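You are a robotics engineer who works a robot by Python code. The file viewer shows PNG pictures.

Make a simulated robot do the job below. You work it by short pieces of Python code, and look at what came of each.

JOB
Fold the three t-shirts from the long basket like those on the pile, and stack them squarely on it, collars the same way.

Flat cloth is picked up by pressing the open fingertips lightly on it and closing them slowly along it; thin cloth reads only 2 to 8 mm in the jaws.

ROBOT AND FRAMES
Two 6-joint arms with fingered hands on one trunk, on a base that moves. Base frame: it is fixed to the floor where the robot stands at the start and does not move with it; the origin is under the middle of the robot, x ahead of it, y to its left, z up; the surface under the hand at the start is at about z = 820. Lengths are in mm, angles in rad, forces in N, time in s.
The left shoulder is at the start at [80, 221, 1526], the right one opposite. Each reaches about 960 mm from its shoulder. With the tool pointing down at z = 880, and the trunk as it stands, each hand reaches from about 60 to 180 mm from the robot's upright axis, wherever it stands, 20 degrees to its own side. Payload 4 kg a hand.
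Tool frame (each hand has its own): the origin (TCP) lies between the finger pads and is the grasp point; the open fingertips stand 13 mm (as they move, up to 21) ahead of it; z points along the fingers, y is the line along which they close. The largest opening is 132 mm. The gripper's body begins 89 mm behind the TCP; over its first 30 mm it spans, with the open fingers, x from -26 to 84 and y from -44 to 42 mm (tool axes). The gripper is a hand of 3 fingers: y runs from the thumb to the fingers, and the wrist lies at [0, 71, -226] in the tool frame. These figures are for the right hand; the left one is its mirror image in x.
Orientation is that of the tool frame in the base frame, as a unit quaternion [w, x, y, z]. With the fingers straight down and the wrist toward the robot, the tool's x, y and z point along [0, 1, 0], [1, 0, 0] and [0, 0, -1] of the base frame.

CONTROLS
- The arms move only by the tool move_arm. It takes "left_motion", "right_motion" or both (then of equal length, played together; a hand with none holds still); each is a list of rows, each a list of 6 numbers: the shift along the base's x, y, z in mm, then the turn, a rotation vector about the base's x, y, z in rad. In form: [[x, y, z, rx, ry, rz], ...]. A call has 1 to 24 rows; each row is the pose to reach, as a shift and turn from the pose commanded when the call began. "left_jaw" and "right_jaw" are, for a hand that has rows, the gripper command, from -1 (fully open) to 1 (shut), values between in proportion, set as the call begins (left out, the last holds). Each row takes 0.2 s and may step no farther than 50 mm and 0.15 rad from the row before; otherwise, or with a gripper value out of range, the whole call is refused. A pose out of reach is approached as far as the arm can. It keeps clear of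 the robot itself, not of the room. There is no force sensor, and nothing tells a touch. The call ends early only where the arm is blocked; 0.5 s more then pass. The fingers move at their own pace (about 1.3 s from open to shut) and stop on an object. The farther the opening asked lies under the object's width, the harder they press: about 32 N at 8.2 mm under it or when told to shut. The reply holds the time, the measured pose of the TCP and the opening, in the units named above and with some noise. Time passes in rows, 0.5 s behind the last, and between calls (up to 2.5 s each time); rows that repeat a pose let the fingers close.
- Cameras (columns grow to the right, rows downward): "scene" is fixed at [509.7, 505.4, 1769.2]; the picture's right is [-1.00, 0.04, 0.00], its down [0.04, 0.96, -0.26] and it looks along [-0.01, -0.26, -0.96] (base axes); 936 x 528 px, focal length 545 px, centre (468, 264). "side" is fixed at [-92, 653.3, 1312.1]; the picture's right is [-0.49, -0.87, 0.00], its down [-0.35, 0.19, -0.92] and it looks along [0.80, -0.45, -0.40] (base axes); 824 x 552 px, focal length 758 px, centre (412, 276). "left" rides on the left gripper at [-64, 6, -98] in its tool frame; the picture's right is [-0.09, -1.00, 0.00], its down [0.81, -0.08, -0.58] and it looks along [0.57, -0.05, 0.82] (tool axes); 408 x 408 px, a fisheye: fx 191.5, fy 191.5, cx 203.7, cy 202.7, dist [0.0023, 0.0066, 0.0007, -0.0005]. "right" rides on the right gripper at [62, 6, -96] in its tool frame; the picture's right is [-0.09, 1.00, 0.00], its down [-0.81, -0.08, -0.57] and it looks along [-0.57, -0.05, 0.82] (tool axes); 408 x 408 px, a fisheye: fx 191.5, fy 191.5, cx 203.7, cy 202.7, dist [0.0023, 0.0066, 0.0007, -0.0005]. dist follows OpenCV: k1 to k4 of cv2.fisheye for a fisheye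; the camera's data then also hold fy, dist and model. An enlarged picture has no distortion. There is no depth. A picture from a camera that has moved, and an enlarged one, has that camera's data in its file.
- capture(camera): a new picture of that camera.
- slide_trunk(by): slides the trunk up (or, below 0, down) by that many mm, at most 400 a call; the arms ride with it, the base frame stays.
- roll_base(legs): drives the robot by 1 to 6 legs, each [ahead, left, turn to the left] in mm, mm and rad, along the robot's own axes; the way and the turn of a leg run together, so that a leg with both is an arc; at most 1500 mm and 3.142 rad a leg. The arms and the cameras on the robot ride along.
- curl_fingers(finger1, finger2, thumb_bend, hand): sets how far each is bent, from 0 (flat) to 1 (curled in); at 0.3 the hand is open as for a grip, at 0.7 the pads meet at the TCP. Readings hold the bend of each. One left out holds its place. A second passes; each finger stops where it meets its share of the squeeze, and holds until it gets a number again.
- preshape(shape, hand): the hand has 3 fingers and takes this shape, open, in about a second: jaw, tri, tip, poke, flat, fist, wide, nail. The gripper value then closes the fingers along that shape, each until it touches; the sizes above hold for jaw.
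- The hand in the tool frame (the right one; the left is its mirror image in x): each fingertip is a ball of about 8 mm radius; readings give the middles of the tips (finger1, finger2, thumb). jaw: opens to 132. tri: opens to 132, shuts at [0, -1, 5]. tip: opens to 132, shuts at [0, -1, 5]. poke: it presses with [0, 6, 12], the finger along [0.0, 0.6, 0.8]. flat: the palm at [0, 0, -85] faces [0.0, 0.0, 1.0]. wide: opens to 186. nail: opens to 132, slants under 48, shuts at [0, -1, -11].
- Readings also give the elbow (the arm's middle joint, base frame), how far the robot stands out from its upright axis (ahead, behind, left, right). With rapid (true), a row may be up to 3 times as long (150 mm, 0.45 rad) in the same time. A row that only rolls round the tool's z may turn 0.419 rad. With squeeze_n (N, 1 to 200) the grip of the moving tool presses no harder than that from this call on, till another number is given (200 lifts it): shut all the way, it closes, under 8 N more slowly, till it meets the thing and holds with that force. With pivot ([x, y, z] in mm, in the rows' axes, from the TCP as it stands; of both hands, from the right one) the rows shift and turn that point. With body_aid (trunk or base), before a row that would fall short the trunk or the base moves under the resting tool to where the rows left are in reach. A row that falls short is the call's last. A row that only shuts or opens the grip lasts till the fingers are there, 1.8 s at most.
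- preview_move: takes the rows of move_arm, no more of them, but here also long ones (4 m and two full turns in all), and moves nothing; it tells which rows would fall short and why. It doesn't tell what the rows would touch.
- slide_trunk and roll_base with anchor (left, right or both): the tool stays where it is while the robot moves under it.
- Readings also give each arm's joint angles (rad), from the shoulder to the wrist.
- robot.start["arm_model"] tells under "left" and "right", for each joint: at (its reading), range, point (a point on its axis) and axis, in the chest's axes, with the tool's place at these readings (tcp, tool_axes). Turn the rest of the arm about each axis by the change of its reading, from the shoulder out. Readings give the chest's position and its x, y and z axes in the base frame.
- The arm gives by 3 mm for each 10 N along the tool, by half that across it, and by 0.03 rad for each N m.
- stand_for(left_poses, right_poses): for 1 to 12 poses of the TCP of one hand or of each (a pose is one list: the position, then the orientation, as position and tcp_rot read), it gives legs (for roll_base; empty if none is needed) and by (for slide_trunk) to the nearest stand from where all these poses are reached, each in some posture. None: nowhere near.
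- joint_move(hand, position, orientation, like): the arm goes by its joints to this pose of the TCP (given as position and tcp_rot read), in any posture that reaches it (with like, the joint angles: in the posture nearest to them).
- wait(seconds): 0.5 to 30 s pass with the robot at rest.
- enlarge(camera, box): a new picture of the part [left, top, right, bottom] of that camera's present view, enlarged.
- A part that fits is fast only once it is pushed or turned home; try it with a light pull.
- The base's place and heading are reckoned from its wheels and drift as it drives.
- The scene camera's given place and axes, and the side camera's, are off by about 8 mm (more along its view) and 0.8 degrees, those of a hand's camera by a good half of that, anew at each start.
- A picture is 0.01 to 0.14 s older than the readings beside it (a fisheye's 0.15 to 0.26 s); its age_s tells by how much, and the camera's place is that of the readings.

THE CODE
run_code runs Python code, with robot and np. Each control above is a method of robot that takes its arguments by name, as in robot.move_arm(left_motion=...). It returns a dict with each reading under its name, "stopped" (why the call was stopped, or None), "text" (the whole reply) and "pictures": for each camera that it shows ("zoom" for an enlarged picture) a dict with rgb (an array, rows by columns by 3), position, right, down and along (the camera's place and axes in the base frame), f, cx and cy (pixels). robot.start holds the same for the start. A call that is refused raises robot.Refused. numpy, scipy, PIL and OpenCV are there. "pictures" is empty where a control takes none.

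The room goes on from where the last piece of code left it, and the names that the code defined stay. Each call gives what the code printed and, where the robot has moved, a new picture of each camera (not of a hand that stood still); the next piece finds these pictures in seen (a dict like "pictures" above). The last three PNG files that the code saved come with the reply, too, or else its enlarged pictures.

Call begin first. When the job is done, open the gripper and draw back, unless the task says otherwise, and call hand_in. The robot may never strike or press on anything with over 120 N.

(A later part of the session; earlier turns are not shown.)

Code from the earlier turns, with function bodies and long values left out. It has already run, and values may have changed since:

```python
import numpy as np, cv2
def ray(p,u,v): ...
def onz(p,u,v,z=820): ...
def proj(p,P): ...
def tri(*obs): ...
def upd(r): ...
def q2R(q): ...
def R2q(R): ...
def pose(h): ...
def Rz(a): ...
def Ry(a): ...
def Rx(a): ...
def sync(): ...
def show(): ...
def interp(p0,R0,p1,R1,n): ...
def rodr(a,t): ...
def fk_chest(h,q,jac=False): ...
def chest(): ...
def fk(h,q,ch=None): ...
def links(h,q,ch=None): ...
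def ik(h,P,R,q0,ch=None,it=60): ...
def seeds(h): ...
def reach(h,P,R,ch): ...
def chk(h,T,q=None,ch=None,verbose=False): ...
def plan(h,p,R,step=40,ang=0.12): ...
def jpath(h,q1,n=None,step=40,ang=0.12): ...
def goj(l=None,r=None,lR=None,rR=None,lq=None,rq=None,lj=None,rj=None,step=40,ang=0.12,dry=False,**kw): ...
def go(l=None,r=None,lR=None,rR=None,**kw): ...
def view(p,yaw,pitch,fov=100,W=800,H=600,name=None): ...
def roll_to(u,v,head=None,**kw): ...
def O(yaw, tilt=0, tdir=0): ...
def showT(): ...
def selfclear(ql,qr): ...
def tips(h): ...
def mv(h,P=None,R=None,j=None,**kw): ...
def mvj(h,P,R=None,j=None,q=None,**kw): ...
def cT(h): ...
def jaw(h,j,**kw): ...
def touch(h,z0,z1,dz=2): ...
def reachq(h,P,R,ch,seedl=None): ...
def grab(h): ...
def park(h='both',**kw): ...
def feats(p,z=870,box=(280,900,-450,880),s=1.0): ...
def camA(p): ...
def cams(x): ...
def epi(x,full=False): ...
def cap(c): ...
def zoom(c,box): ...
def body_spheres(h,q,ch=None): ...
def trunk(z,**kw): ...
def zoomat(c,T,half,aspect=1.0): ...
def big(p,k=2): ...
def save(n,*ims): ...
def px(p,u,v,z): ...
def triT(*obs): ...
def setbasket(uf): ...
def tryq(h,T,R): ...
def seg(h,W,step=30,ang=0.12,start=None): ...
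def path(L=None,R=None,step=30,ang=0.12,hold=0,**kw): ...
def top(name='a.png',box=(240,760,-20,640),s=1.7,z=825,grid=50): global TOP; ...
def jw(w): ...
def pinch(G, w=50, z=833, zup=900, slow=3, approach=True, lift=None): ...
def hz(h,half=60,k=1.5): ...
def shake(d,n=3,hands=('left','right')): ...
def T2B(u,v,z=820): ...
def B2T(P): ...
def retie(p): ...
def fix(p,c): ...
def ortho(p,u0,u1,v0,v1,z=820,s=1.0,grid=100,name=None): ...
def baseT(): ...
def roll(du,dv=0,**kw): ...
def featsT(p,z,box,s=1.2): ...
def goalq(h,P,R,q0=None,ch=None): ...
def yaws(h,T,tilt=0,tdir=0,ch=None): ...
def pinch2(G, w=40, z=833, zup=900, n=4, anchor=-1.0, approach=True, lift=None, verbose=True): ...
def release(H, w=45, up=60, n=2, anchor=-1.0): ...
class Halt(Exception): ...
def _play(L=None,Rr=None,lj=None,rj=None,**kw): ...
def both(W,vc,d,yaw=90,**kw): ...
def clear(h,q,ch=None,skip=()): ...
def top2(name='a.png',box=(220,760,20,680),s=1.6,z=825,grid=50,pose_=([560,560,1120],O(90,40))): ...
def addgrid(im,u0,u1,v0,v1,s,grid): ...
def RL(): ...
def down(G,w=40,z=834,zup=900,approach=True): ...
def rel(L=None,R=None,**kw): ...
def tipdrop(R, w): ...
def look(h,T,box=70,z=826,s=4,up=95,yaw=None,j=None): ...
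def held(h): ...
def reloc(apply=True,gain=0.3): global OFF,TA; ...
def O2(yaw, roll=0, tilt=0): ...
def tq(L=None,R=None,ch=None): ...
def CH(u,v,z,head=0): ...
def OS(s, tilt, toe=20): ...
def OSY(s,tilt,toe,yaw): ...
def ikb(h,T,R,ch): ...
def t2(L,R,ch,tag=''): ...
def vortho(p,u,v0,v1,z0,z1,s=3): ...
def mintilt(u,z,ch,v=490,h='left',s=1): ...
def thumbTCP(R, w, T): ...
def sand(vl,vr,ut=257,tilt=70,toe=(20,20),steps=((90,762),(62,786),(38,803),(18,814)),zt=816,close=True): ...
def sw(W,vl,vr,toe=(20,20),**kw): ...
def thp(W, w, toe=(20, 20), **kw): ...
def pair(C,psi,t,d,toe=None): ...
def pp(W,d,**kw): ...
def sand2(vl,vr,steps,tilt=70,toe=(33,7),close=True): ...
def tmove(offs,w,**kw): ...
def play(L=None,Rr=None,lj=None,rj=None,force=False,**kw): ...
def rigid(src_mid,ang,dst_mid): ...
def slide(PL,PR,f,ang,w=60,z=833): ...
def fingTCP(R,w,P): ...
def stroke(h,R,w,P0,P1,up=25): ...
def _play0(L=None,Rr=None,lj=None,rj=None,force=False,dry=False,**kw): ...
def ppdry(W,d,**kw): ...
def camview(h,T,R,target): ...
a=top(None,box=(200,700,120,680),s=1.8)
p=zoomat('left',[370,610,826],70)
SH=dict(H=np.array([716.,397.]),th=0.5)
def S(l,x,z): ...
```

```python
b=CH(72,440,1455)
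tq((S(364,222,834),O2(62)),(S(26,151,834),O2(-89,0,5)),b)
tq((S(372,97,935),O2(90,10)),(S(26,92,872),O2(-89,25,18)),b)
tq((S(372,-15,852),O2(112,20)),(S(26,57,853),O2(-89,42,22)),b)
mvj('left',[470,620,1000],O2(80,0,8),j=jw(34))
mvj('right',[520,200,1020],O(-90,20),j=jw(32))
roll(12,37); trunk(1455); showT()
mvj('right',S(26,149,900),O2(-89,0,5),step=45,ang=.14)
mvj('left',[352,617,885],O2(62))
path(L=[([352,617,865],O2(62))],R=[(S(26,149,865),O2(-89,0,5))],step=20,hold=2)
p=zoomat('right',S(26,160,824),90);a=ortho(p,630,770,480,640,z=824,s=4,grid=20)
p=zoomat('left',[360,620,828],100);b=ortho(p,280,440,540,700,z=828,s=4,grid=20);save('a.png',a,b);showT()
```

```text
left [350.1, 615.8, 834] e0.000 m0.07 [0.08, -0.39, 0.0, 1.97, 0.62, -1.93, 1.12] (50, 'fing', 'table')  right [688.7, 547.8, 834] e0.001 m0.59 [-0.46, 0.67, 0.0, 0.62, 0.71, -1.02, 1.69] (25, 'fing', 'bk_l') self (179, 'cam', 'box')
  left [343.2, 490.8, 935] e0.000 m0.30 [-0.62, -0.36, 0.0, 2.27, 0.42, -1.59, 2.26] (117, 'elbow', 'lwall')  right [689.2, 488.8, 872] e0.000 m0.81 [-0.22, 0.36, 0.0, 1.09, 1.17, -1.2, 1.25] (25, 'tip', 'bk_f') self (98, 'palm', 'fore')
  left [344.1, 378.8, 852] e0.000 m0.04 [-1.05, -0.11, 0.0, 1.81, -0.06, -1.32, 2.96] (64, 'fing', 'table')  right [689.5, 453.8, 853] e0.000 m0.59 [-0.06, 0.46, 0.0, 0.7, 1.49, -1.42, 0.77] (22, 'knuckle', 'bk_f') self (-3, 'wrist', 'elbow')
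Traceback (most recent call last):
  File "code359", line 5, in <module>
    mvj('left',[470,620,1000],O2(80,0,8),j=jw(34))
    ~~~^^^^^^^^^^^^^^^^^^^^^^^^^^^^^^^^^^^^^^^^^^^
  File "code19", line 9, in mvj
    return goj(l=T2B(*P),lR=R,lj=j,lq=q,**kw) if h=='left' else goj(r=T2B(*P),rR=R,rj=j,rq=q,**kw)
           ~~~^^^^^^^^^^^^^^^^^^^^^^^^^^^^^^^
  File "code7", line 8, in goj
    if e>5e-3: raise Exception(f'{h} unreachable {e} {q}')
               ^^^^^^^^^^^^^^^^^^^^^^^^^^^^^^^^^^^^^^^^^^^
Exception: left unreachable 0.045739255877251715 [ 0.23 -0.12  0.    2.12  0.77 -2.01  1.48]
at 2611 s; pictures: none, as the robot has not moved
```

```python
b=CH(70,440,1462)
tq((S(364,222,834),O2(66,0,3)),(S(26,151,834),O2(-89,0,5)),b)
tq((S(368,160,910),O2(78,3,8)),(S(26,120,860),O2(-89,12,10)),b)
tq((S(372,-15,852),O2(100,8,5)),(S(26,57,853),O2(-89,40,22)),b)
mvj('left',[470,610,980],O2(85,0,18),j=jw(34))
mvj('right',[520,200,1020],O(-90,20),j=jw(32))
roll(10,37); trunk(1462); showT()
mvj('right',S(26,149,900),O2(-89,0,5),step=45,ang=.14)
mvj('left',[352,617,885],O2(66,0,6))
path(L=[([352,617,865],O2(66,0,3))],R=[(S(26,149,865),O2(-89,0,5))],step=20,hold=2)
p=zoomat('right',S(26,160,824),90);a=ortho(p,630,770,480,640,z=824,s=4,grid=20)
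p=zoomat('left',[360,620,828],100);b=ortho(p,280,440,540,700,z=828,s=4,grid=20);save('a.png',a,b);showT()
```

```text
left [350.1, 615.8, 834] e0.000 m0.17 [0.09, -0.42, 0.0, 1.97, 0.62, -1.84, 1.12] (50, 'fing', 'table')  right [688.7, 547.8, 834] e0.000 m0.50 [-0.46, 0.71, 0.0, 0.54, 0.73, -0.98, 1.64] (25, 'fing', 'bk_l') self (183, 'cam', 'box')
  left [346.6, 553.8, 910] e0.000 m0.31 [-0.26, -0.52, 0.0, 2.26, 0.61, -1.58, 1.64] (125, 'fing', 'table')  right [689.0, 516.8, 860] e0.000 m0.89 [-0.35, 0.48, 0.0, 0.95, 0.91, -1.12, 1.53] (28, 'tip', 'bk_f') self (150, 'palm', 'fore')
  left [344.1, 378.8, 852] e0.001 m0.35 [-0.97, -0.23, 0.0, 1.9, 0.16, -1.1, 2.65] (67, 'fing', 'table')  right [689.5, 453.8, 853] e0.000 m0.62 [-0.07, 0.46, 0.0, 0.69, 1.47, -1.39, 0.78] (22, 'tip', 'bk_f') self (49, 'wrist', 'elbow')
left T [479.6, 645.4, 949.0] w 32.8 j [0.24, -0.28, 0.0, 2.18, 0.74, -1.77, 1.35]
right T [530.9, 236.4, 988.9] w 31.7 j [0.15, -0.14, 0.0, 2.16, 0.76, -1.74, 1.53]
baseT [ 71.5 437.9] 0.208 chestz 1462.2 t 2617.1
left T [352.3, 617.8, 867.1] w 32.8 j [0.12, -0.45, 0.0, 2.09, 0.63, -1.91, 1.16]
right T [688.9, 547.1, 863.0] w 31.7 j [-0.48, 0.63, 0.0, 0.78, 0.67, -1.1, 1.77]
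baseT [ 71.5 437.9] 0.208 chestz 1462.8 t 2623.5
at 2624 s; pictures: scene, right, left, side, a.png
```

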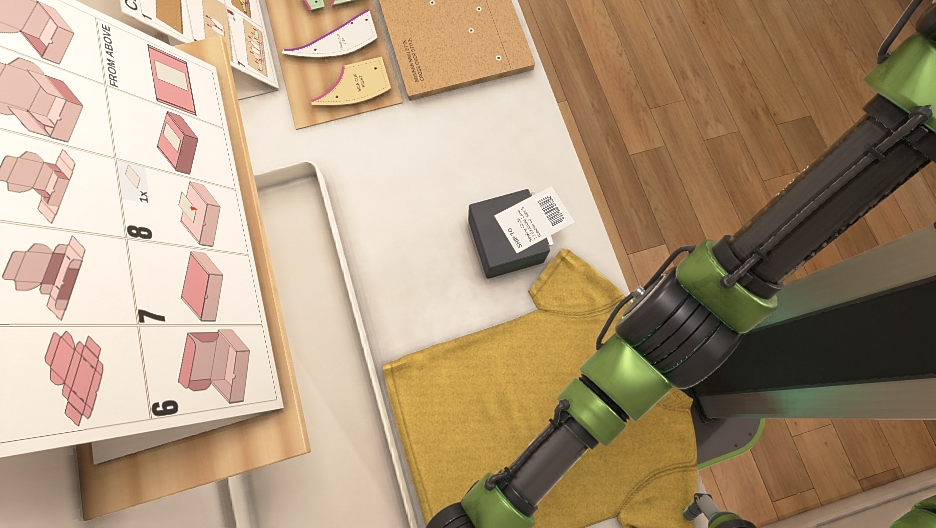

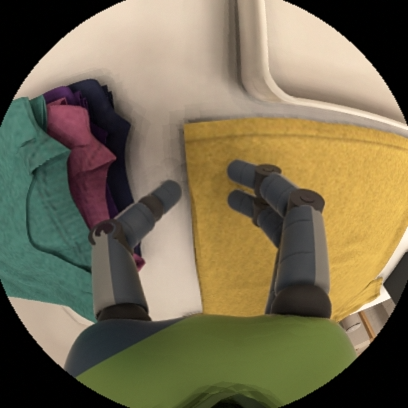

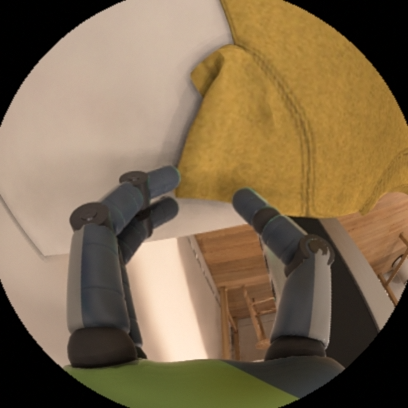

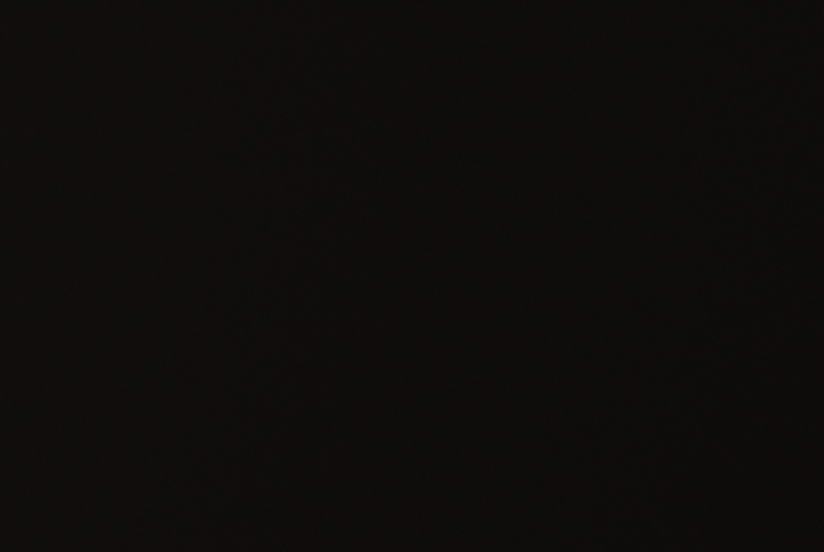

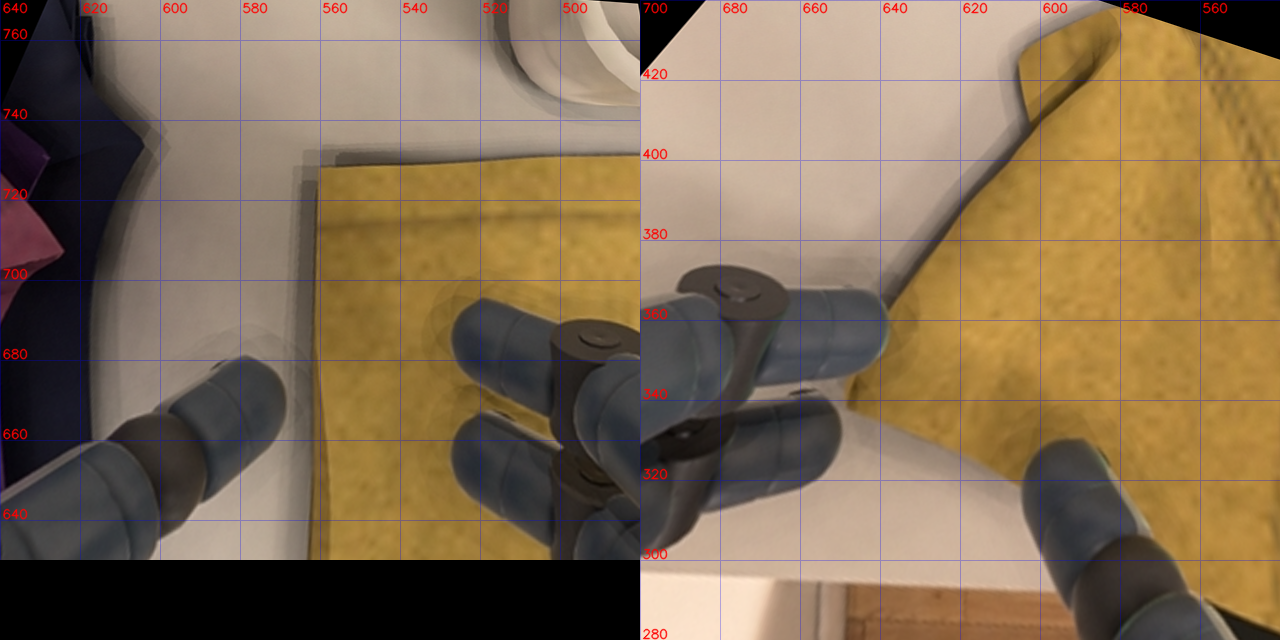

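```python
path(L=[([380,610,930],O2(80,0,14))],R=[(S(60,130,960),O2(-89,0,10))],step=30)
mvj('right',[560,200,1040],O(-90,25),j=jw(100),step=48,ang=.14)
RL(); reloc(); showT()
```

```text
reloc [-10.841, -12.028, -0.028] inl 23
reloc [0.115, 0.289, -0.019] inl 22
left T [379.1, 617.7, 932.0] w 32.8 j [0.13, -0.52, 0.0, 2.31, 0.7, -1.73, 1.32]
right T [525.0, -119.2, 1057.6] w 100.4 j [0.99, 0.18, 0.0, 1.92, 0.95, -1.88, 1.19]
baseT [ 71.5 442.4] 0.208 chestz 1461.6 t 2630.2
at 2630 s; pictures: scene, right, left, side
```

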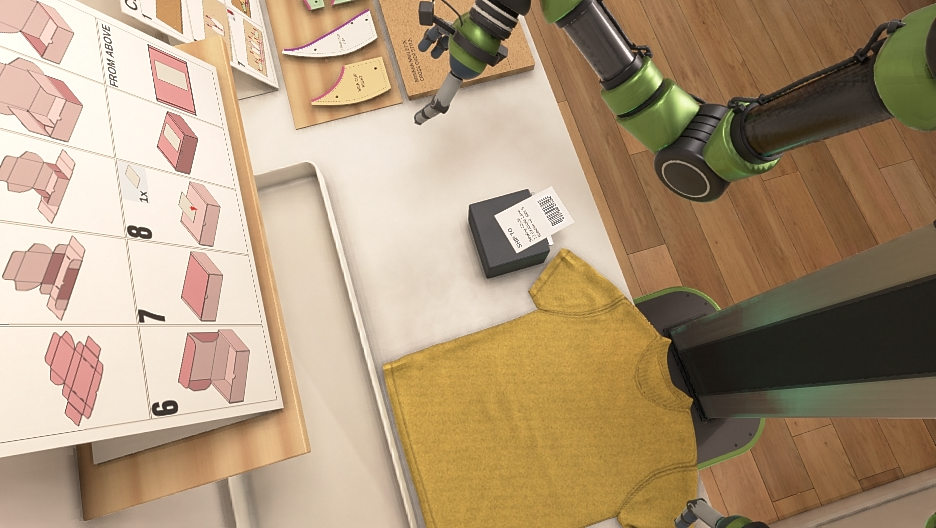

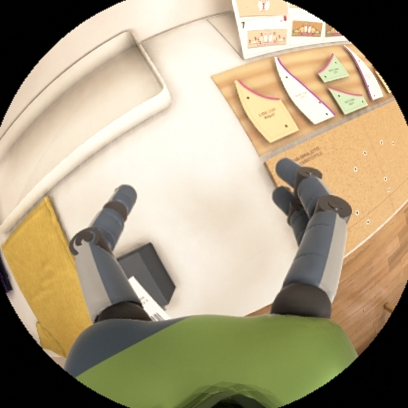

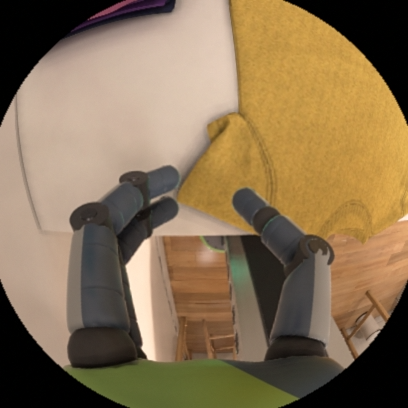

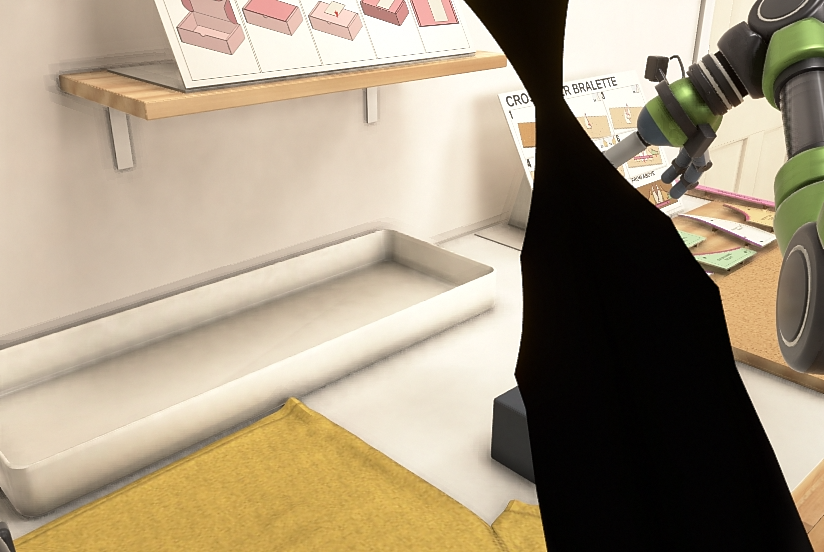

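```python
reloc(True,gain=1.0); reloc(False); showT()
p=cap('left');a=ortho(zoomat('left',[360,570,822],110),240,460,470,690,z=821,s=3.5,grid=20)
b=ortho(zoomat('scene',[360,570,822],70),240,460,470,690,z=821,s=3.5,grid=20)
save('a.png',a,b)
```

```text
reloc [-0.113, -0.114, -0.012] inl 25
reloc [0.12, 0.099, -0.001] inl 25
left T [368.2, 615.2, 932.0] w 32.8 j [0.13, -0.52, 0.0, 2.31, 0.7, -1.73, 1.32]
right T [522.7, -119.9, 1057.6] w 100.4 j [0.99, 0.18, 0.0, 1.92, 0.95, -1.88, 1.19]
baseT [ 62.7 436.3] 0.208 chestz 1461.6 t 2630.2
at 2630 s; pictures: a.png
```

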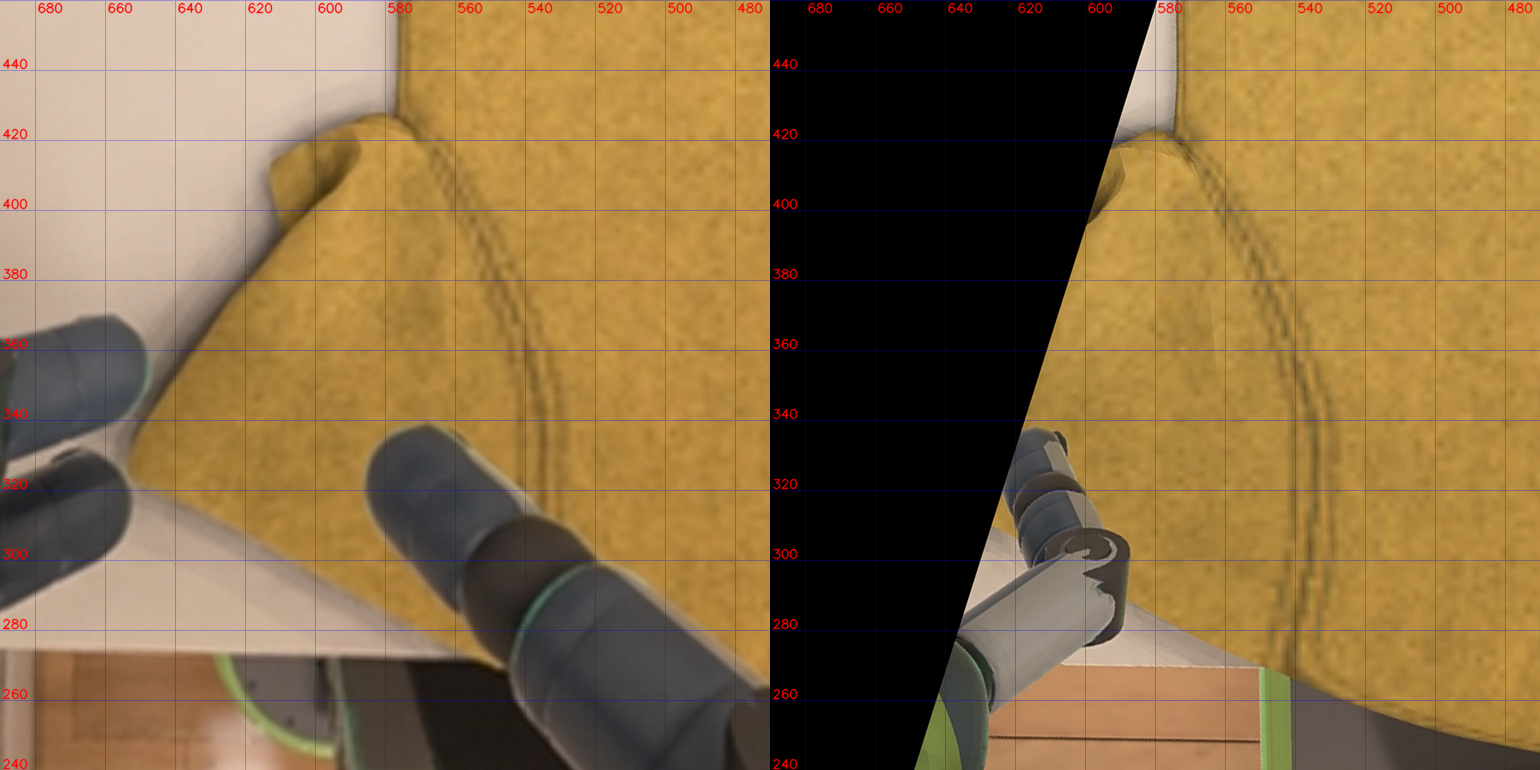

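```python
SH=dict(H=np.array([717.,401.]),th=0.8)
mvj('right',[560,200,1040],O(-90,25),j=jw(32),step=48,ang=.14)
roll(8,4)
mvj('right',S(26,151,900),O2(-89,0,5),step=45,ang=.14)
path(L=[([345,622,885],O2(66,0,6))])
path(L=[([345,622,865],O2(66,0,3))],R=[(S(26,151,865),O2(-89,0,5))],step=20,hold=2)
p=zoomat('right',S(26,160,824),90);a=ortho(p,630,770,480,640,z=824,s=4,grid=20)
p=zoomat('left',[350,620,828],100);b=ortho(p,280,440,540,700,z=828,s=4,grid=20);save('a.png',a,b);showT()
print(np.round(tips('left'),1),np.round(tips('right'),1))
```

```text
left T [343.4, 620.4, 866.2] w 32.8 j [0.09, -0.45, 0.0, 2.09, 0.64, -1.91, 1.16]
right T [687.8, 548.5, 864.7] w 31.8 j [-0.45, 0.6, 0.0, 0.83, 0.66, -1.12, 1.78]
baseT [ 67.4 438.7] 0.214 chestz 1462.5 t 2638.0
[[364.7 638.5 861.6]
 [342.8 648.  860.8]
 [333.  595.9 861.4]] [[700.  524.3 860.9]
 [677.1 525.9 858.8]
 [688.2 573.9 860.2]]
at 2638 s; pictures: scene, right, left, side, a.png
```

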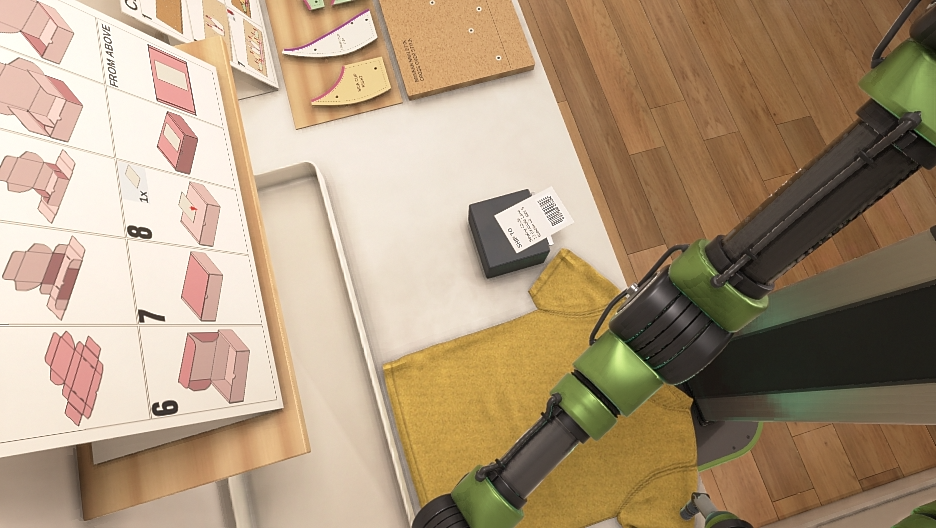

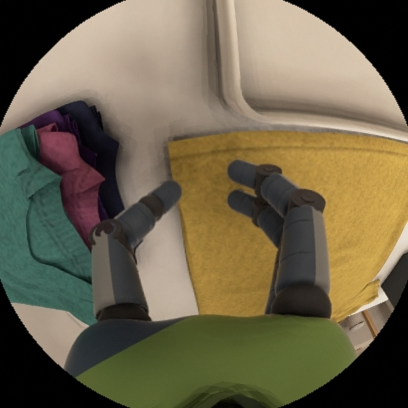

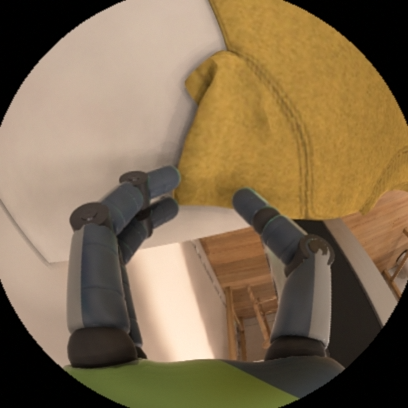

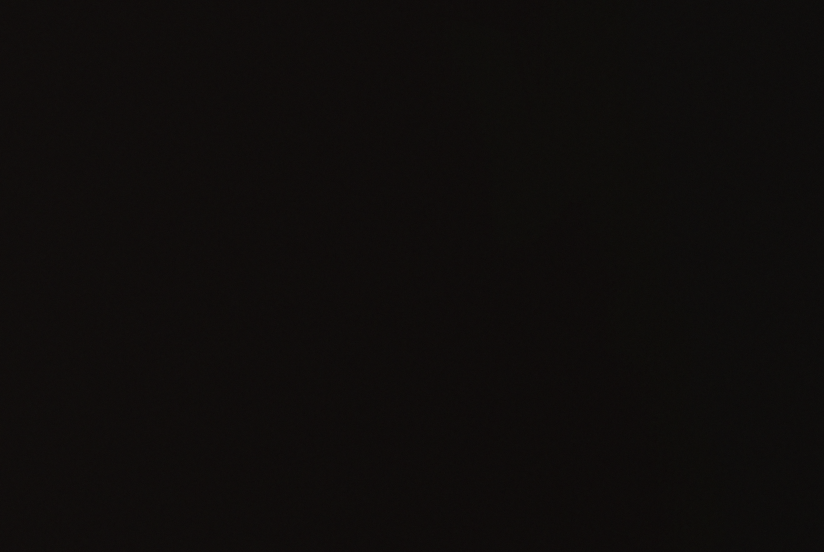

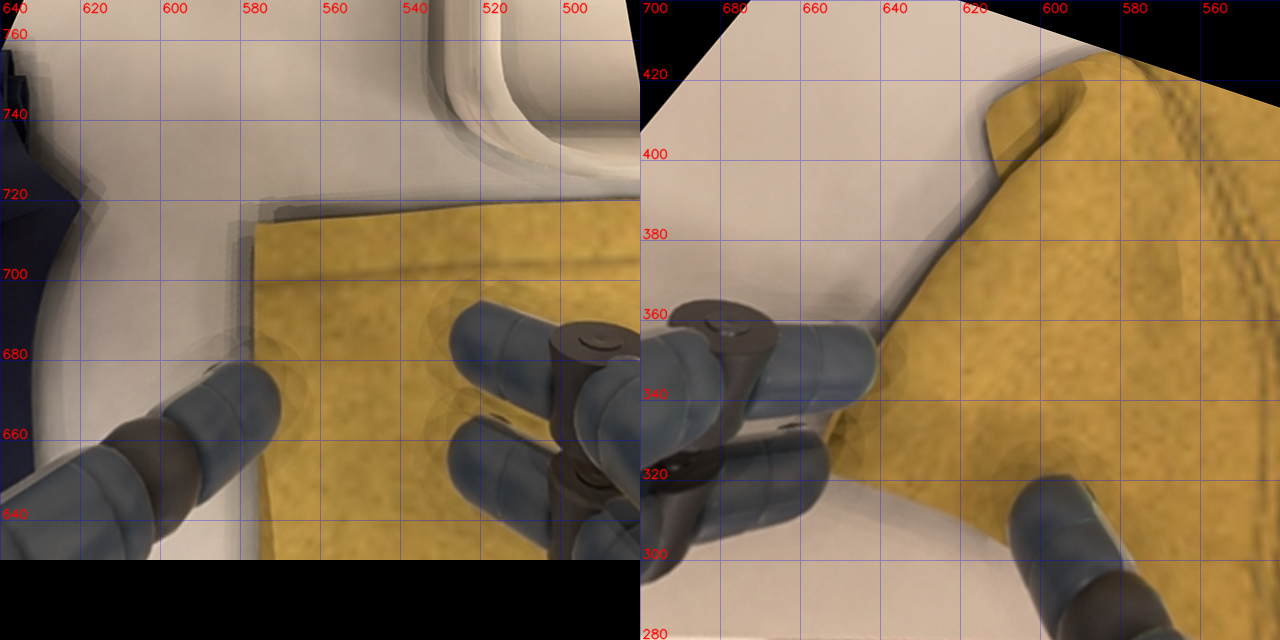

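```python
SH=dict(H=np.array([717.,404.]),th=1.1)
print(S(24,156,0))
pinch2({'left':(347,627,O2(66,0,3)),'right':(*S(24,156,0)[:2],O2(-89,0,5))},w={'left':34,'right':32},z={'left':834,'right':833.5},anchor={'left':-1,'right':1},approach=False,lift=13)
print(held('left'),held('right'))
save('a.png',big(zoom('left',[110,80,320,290]),2),big(zoom('right',[100,80,310,290]),2))
```

```text
[690.0, 559.5, 0]
left down [346.  626.2 835.3] tipz [822.5 821.8 823.6]
right down [689.7 560.6 836.6] tipz [824.8 822.7 824.1]
left w 7.7 [[-12.3, 6.8, 2.7], [12.0, 7.0, 3.2], [-0.4, -6.5, -0.1]] at [340. 611. 847.]
right w 8.7 [[12.1, 6.6, 2.1], [-12.3, 8.1, 2.4], [0.2, -4.9, -0.1]] at [690. 544. 846.]
13.5 13.0
at 2646 s; pictures: scene, right, left, side, a.png
```

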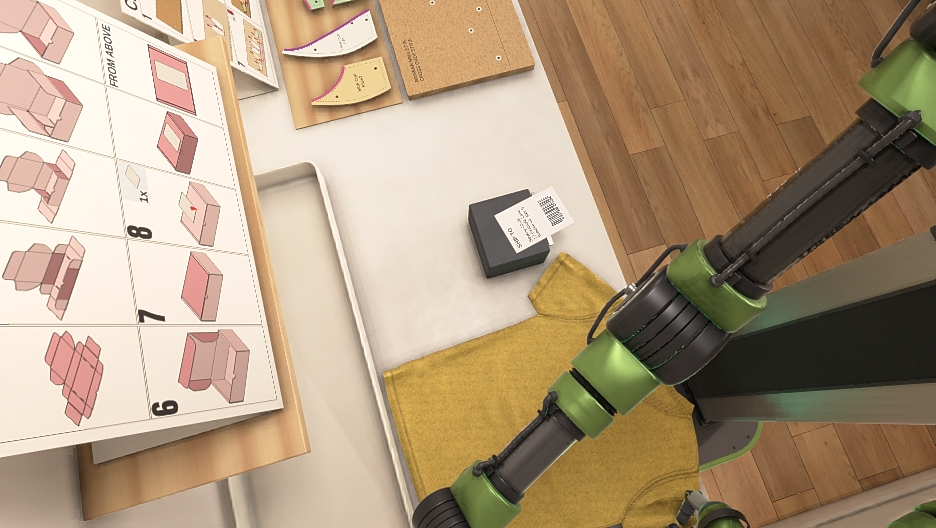

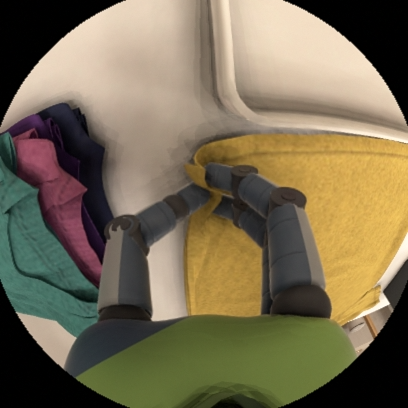

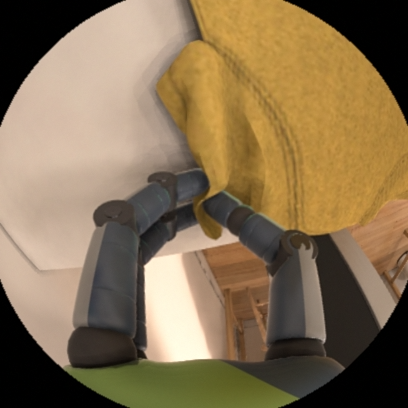

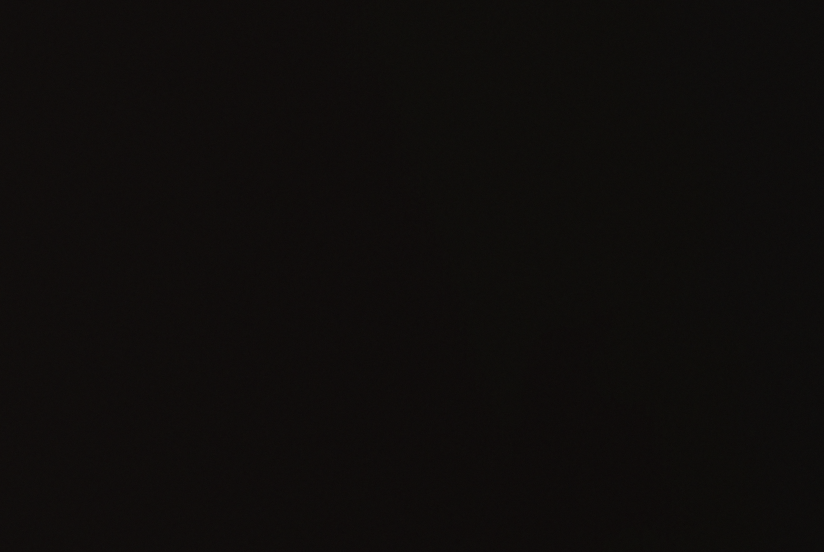

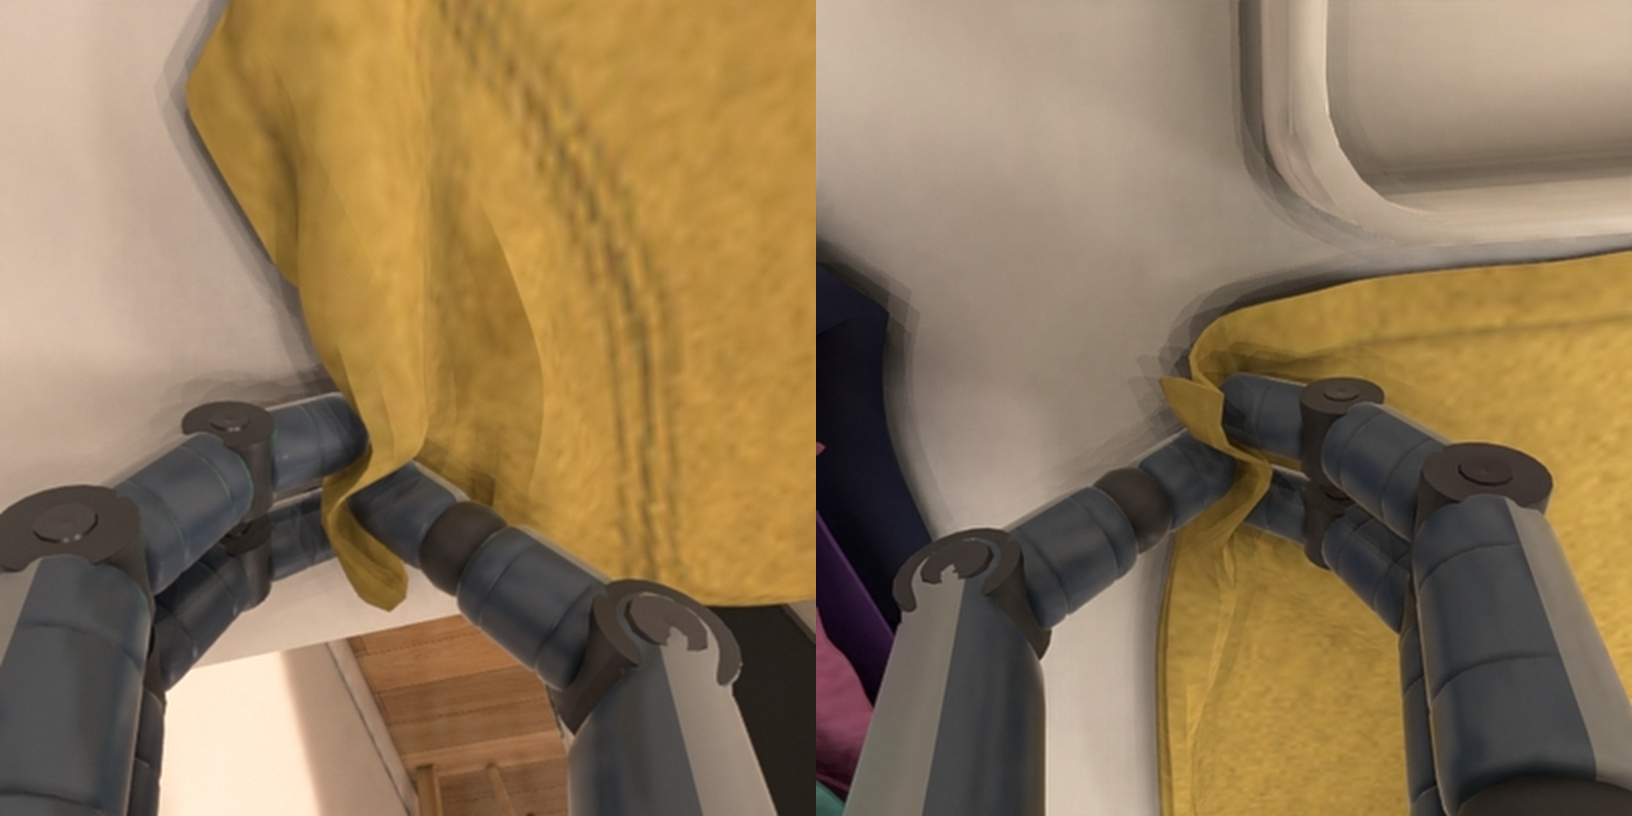

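```python
save('b.png',top(None,box=(220,760,100,480),s=1.6,grid=20))
SH=dict(H=np.array([716.,419.]),th=2.2)
path(L=[(S(370,170,885),O2(76,2,8)),(S(370,130,908),O2(84,5,9)),(S(370,92,915),O2(90,8,9))],R=[(S(24,116,856),O2(-89,10,9)),(S(24,104,864),O2(-89,18,13)),(S(24,92,868),O2(-89,25,17))],step=12,ang=0.07,hold=2)
print(held('left'),held('right'))
save('a.png',big(cap('left'),2),big(cap('right'),2))
```

```text
13.5 13.0
at 2649 s; pictures: scene, right, left, side, b.png, a.png
```

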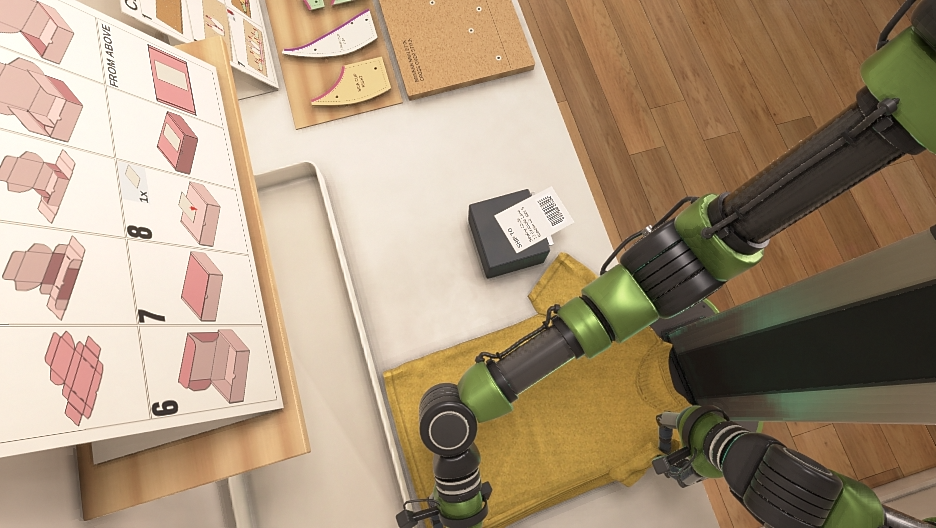

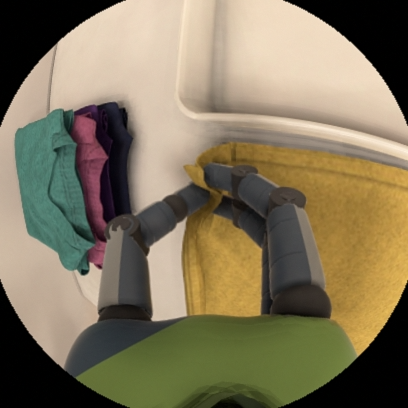

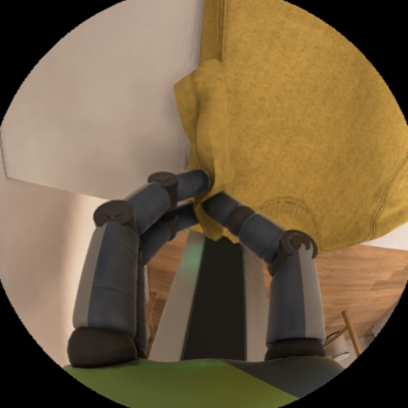

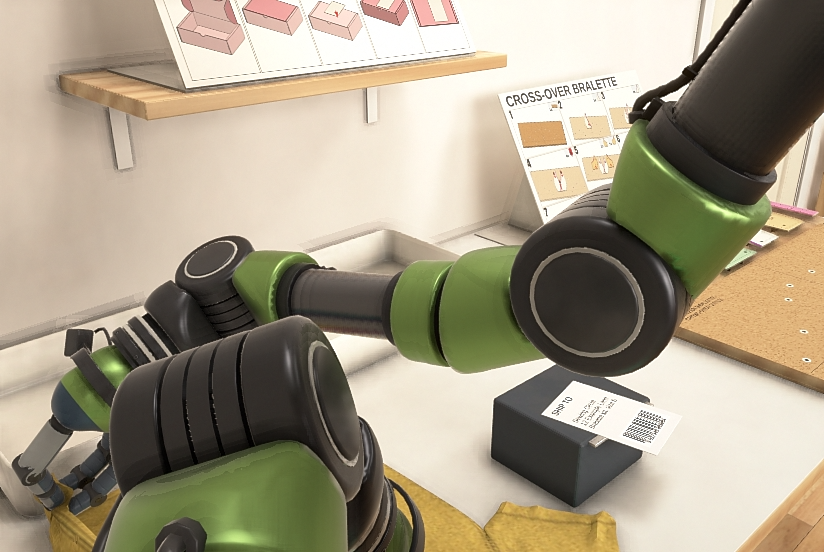

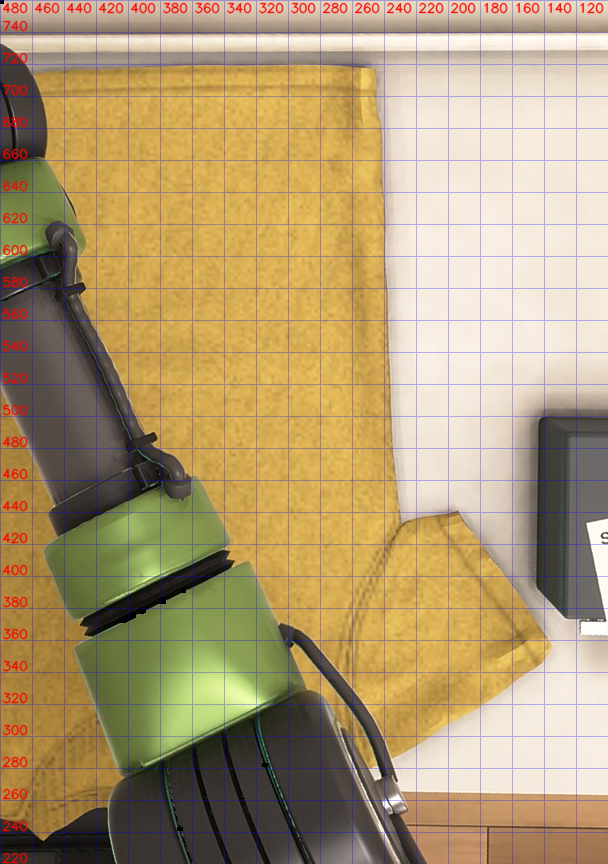

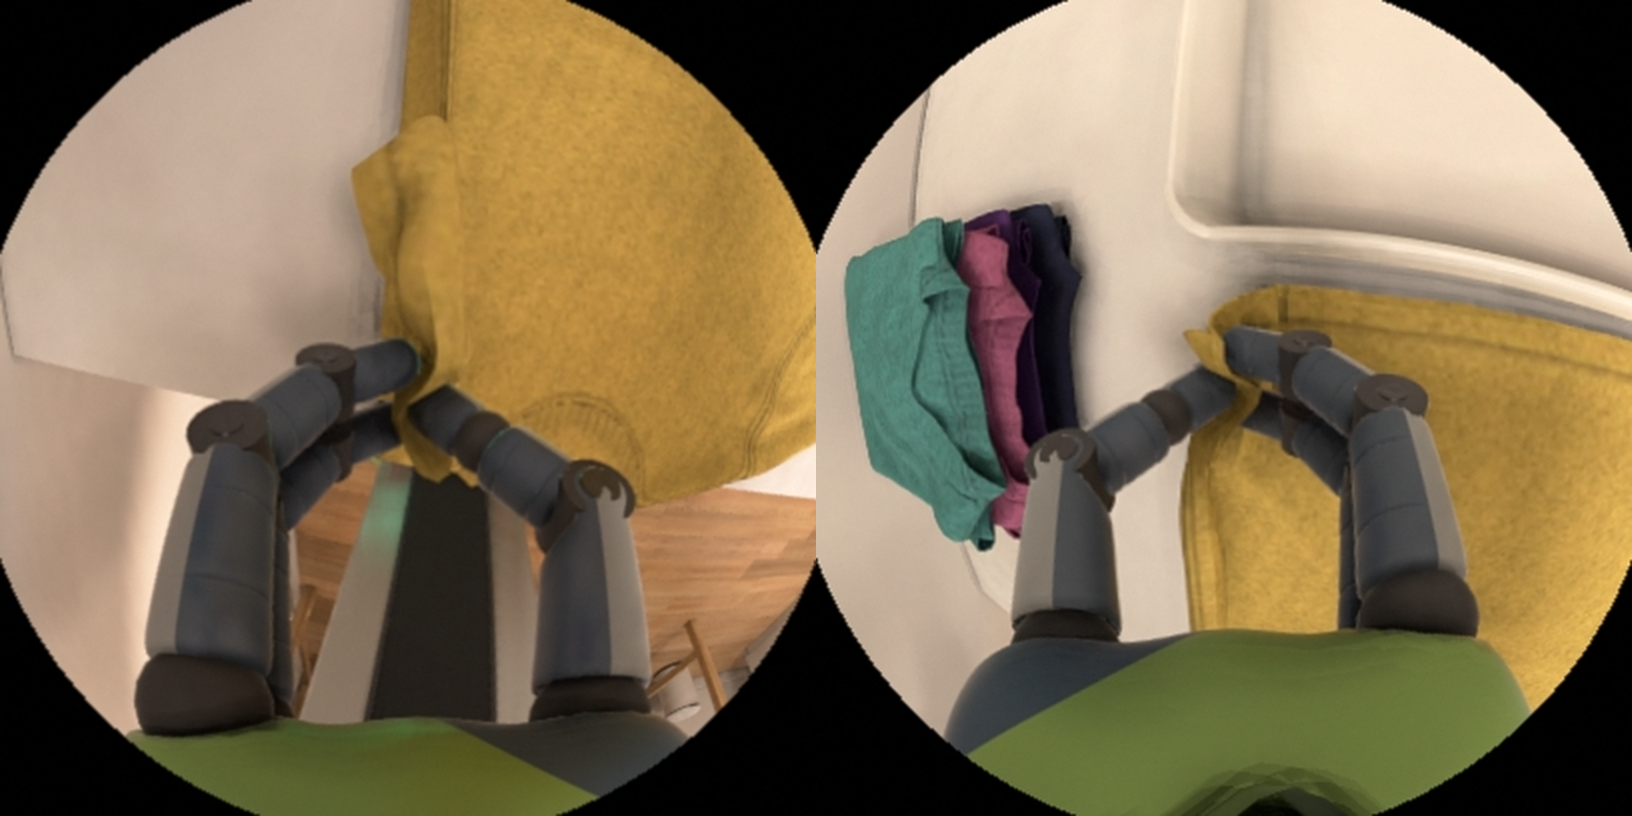

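```python
SH=dict(H=np.array([716.,418.]),th=2.6)
path(L=[(S(370,50,905),O2(96,9,8)),(S(370,12,882),O2(100,9,6)),(S(370,-6,858),O2(102,9,5))],R=[(S(24,80,866),O2(-89,32,20)),(S(24,70,861),O2(-89,38,22)),(S(24,64,854),O2(-89,41,22))],step=12,ang=0.07,hold=2)
print(held('left'),held('right'));showT()
def fl(im,u0,u1,v0,v1,s,xs=(96,-96)):
    im=im.copy()
    for x in xs:
        a,b=S(0,x,0),S(480,x,0);cv2.line(im,(int((v1-a[1])*s),int((u1-a[0])*s)),(int((v1-b[1])*s),int((u1-b[0])*s)),(255,0,0),1)
    return im
bx=(220,740,300,600)
a=fl(top(None,box=bx,s=1.6,z=826,grid=20),*bx,1.6)
b=fl(ortho(zoomat('left',S(330,60,828),130),*bx,z=826,s=1.6,grid=20),*bx,1.6)
c=fl(ortho(zoomat('right',S(60,95,828),130),*bx,z=826,s=1.6,grid=20),*bx,1.6)
save('a.png',a,b,c)
```

```text
13.5 13.0
left T [345.4, 395.5, 855.9] w 7.5 j [-0.97, -0.26, 0.0, 1.93, 0.14, -1.12, 2.67]
right T [687.0, 481.0, 855.9] w 8.7 j [-0.11, 0.44, 0.0, 0.74, 1.5, -1.36, 0.79]
baseT [ 67.4 438.7] 0.214 chestz 1461.9 t 2652.8
at 2653 s; pictures: scene, right, left, side, a.png
```

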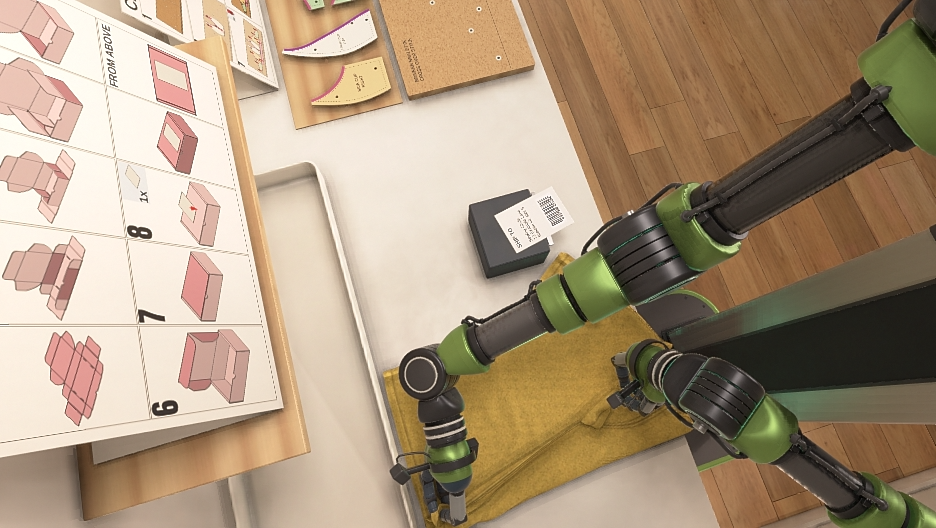

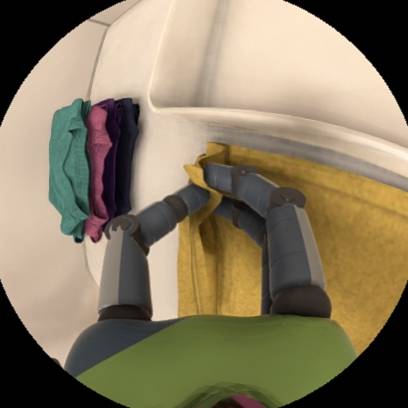

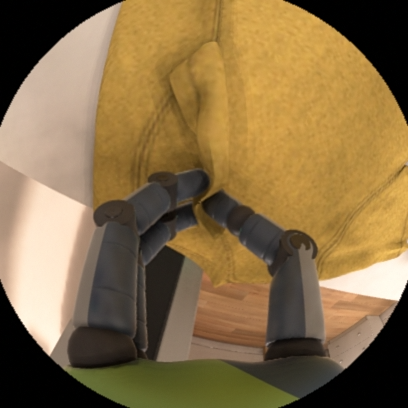

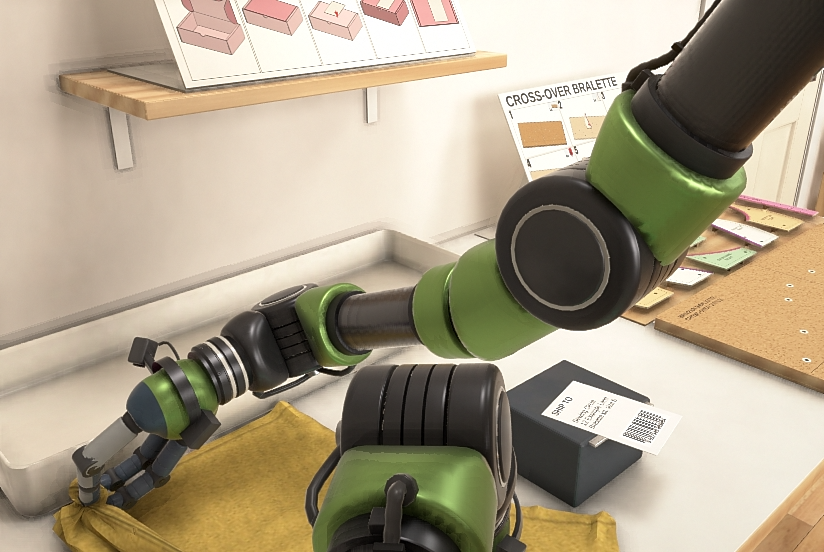

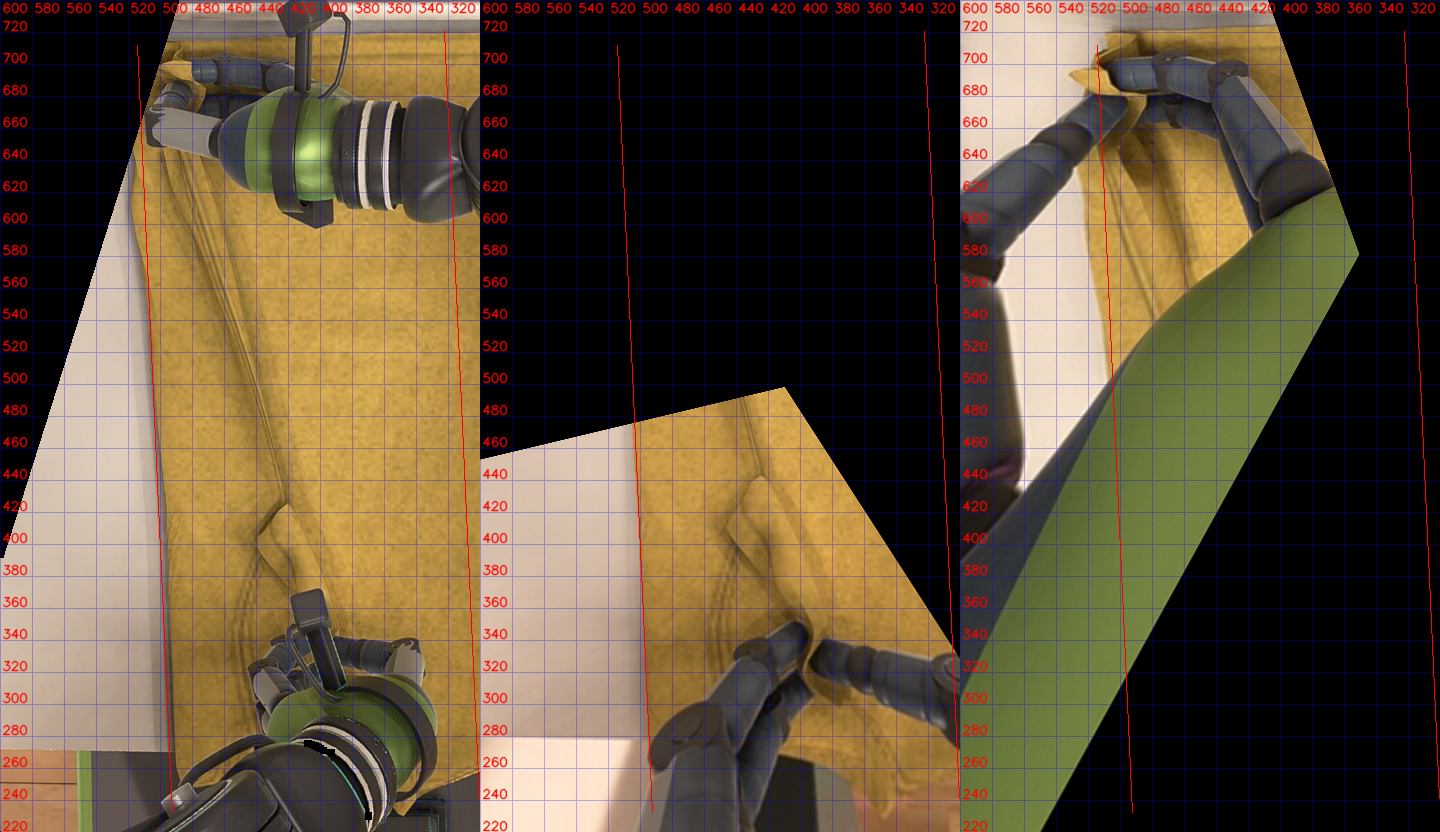

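```python
path(L=[(S(370,-8,852),O2(102,9,5))],R=[(S(23,44,852),O2(-89,41,22))],step=7,ang=0.07,hold=2)
c=fl(top(None,box=bx,s=1.6,z=826,grid=20),*bx,1.6)
path(L=[(S(370,-12,853),O2(102,9,5))],R=[(S(23,42,855),O2(-89,41,22))],lj=jw(26),rj=jw(26),hold=2)
path(L=[(S(370,-22,882),O2(102,9,6)),(S(360,-10,935),O2(96,5,12))],R=[(S(27,20,876),O2(-89,41,22)),(S(50,0,935),O2(-89,25,20))],step=[10,25])
path(L=[([450,560,1000],O2(90,0,22))],R=[([600,260,1020],O2(-89,5,20))],step=35)
park('right')
a=fl(top(None,box=bx,s=1.6,z=826,grid=20),*bx,1.6)
mvj('left',[560,560,1000],O2(90,0,25),j=jw(90));upd(robot.wait(seconds=.5))
b=fl(ortho(zoomat('left',S(150,95,828),130),*bx,z=826,s=1.6,grid=20),*bx,1.6)
save('a.png',c,a,b)
```

```text
at 2663 s; pictures: scene, right, left, side, a.png
```

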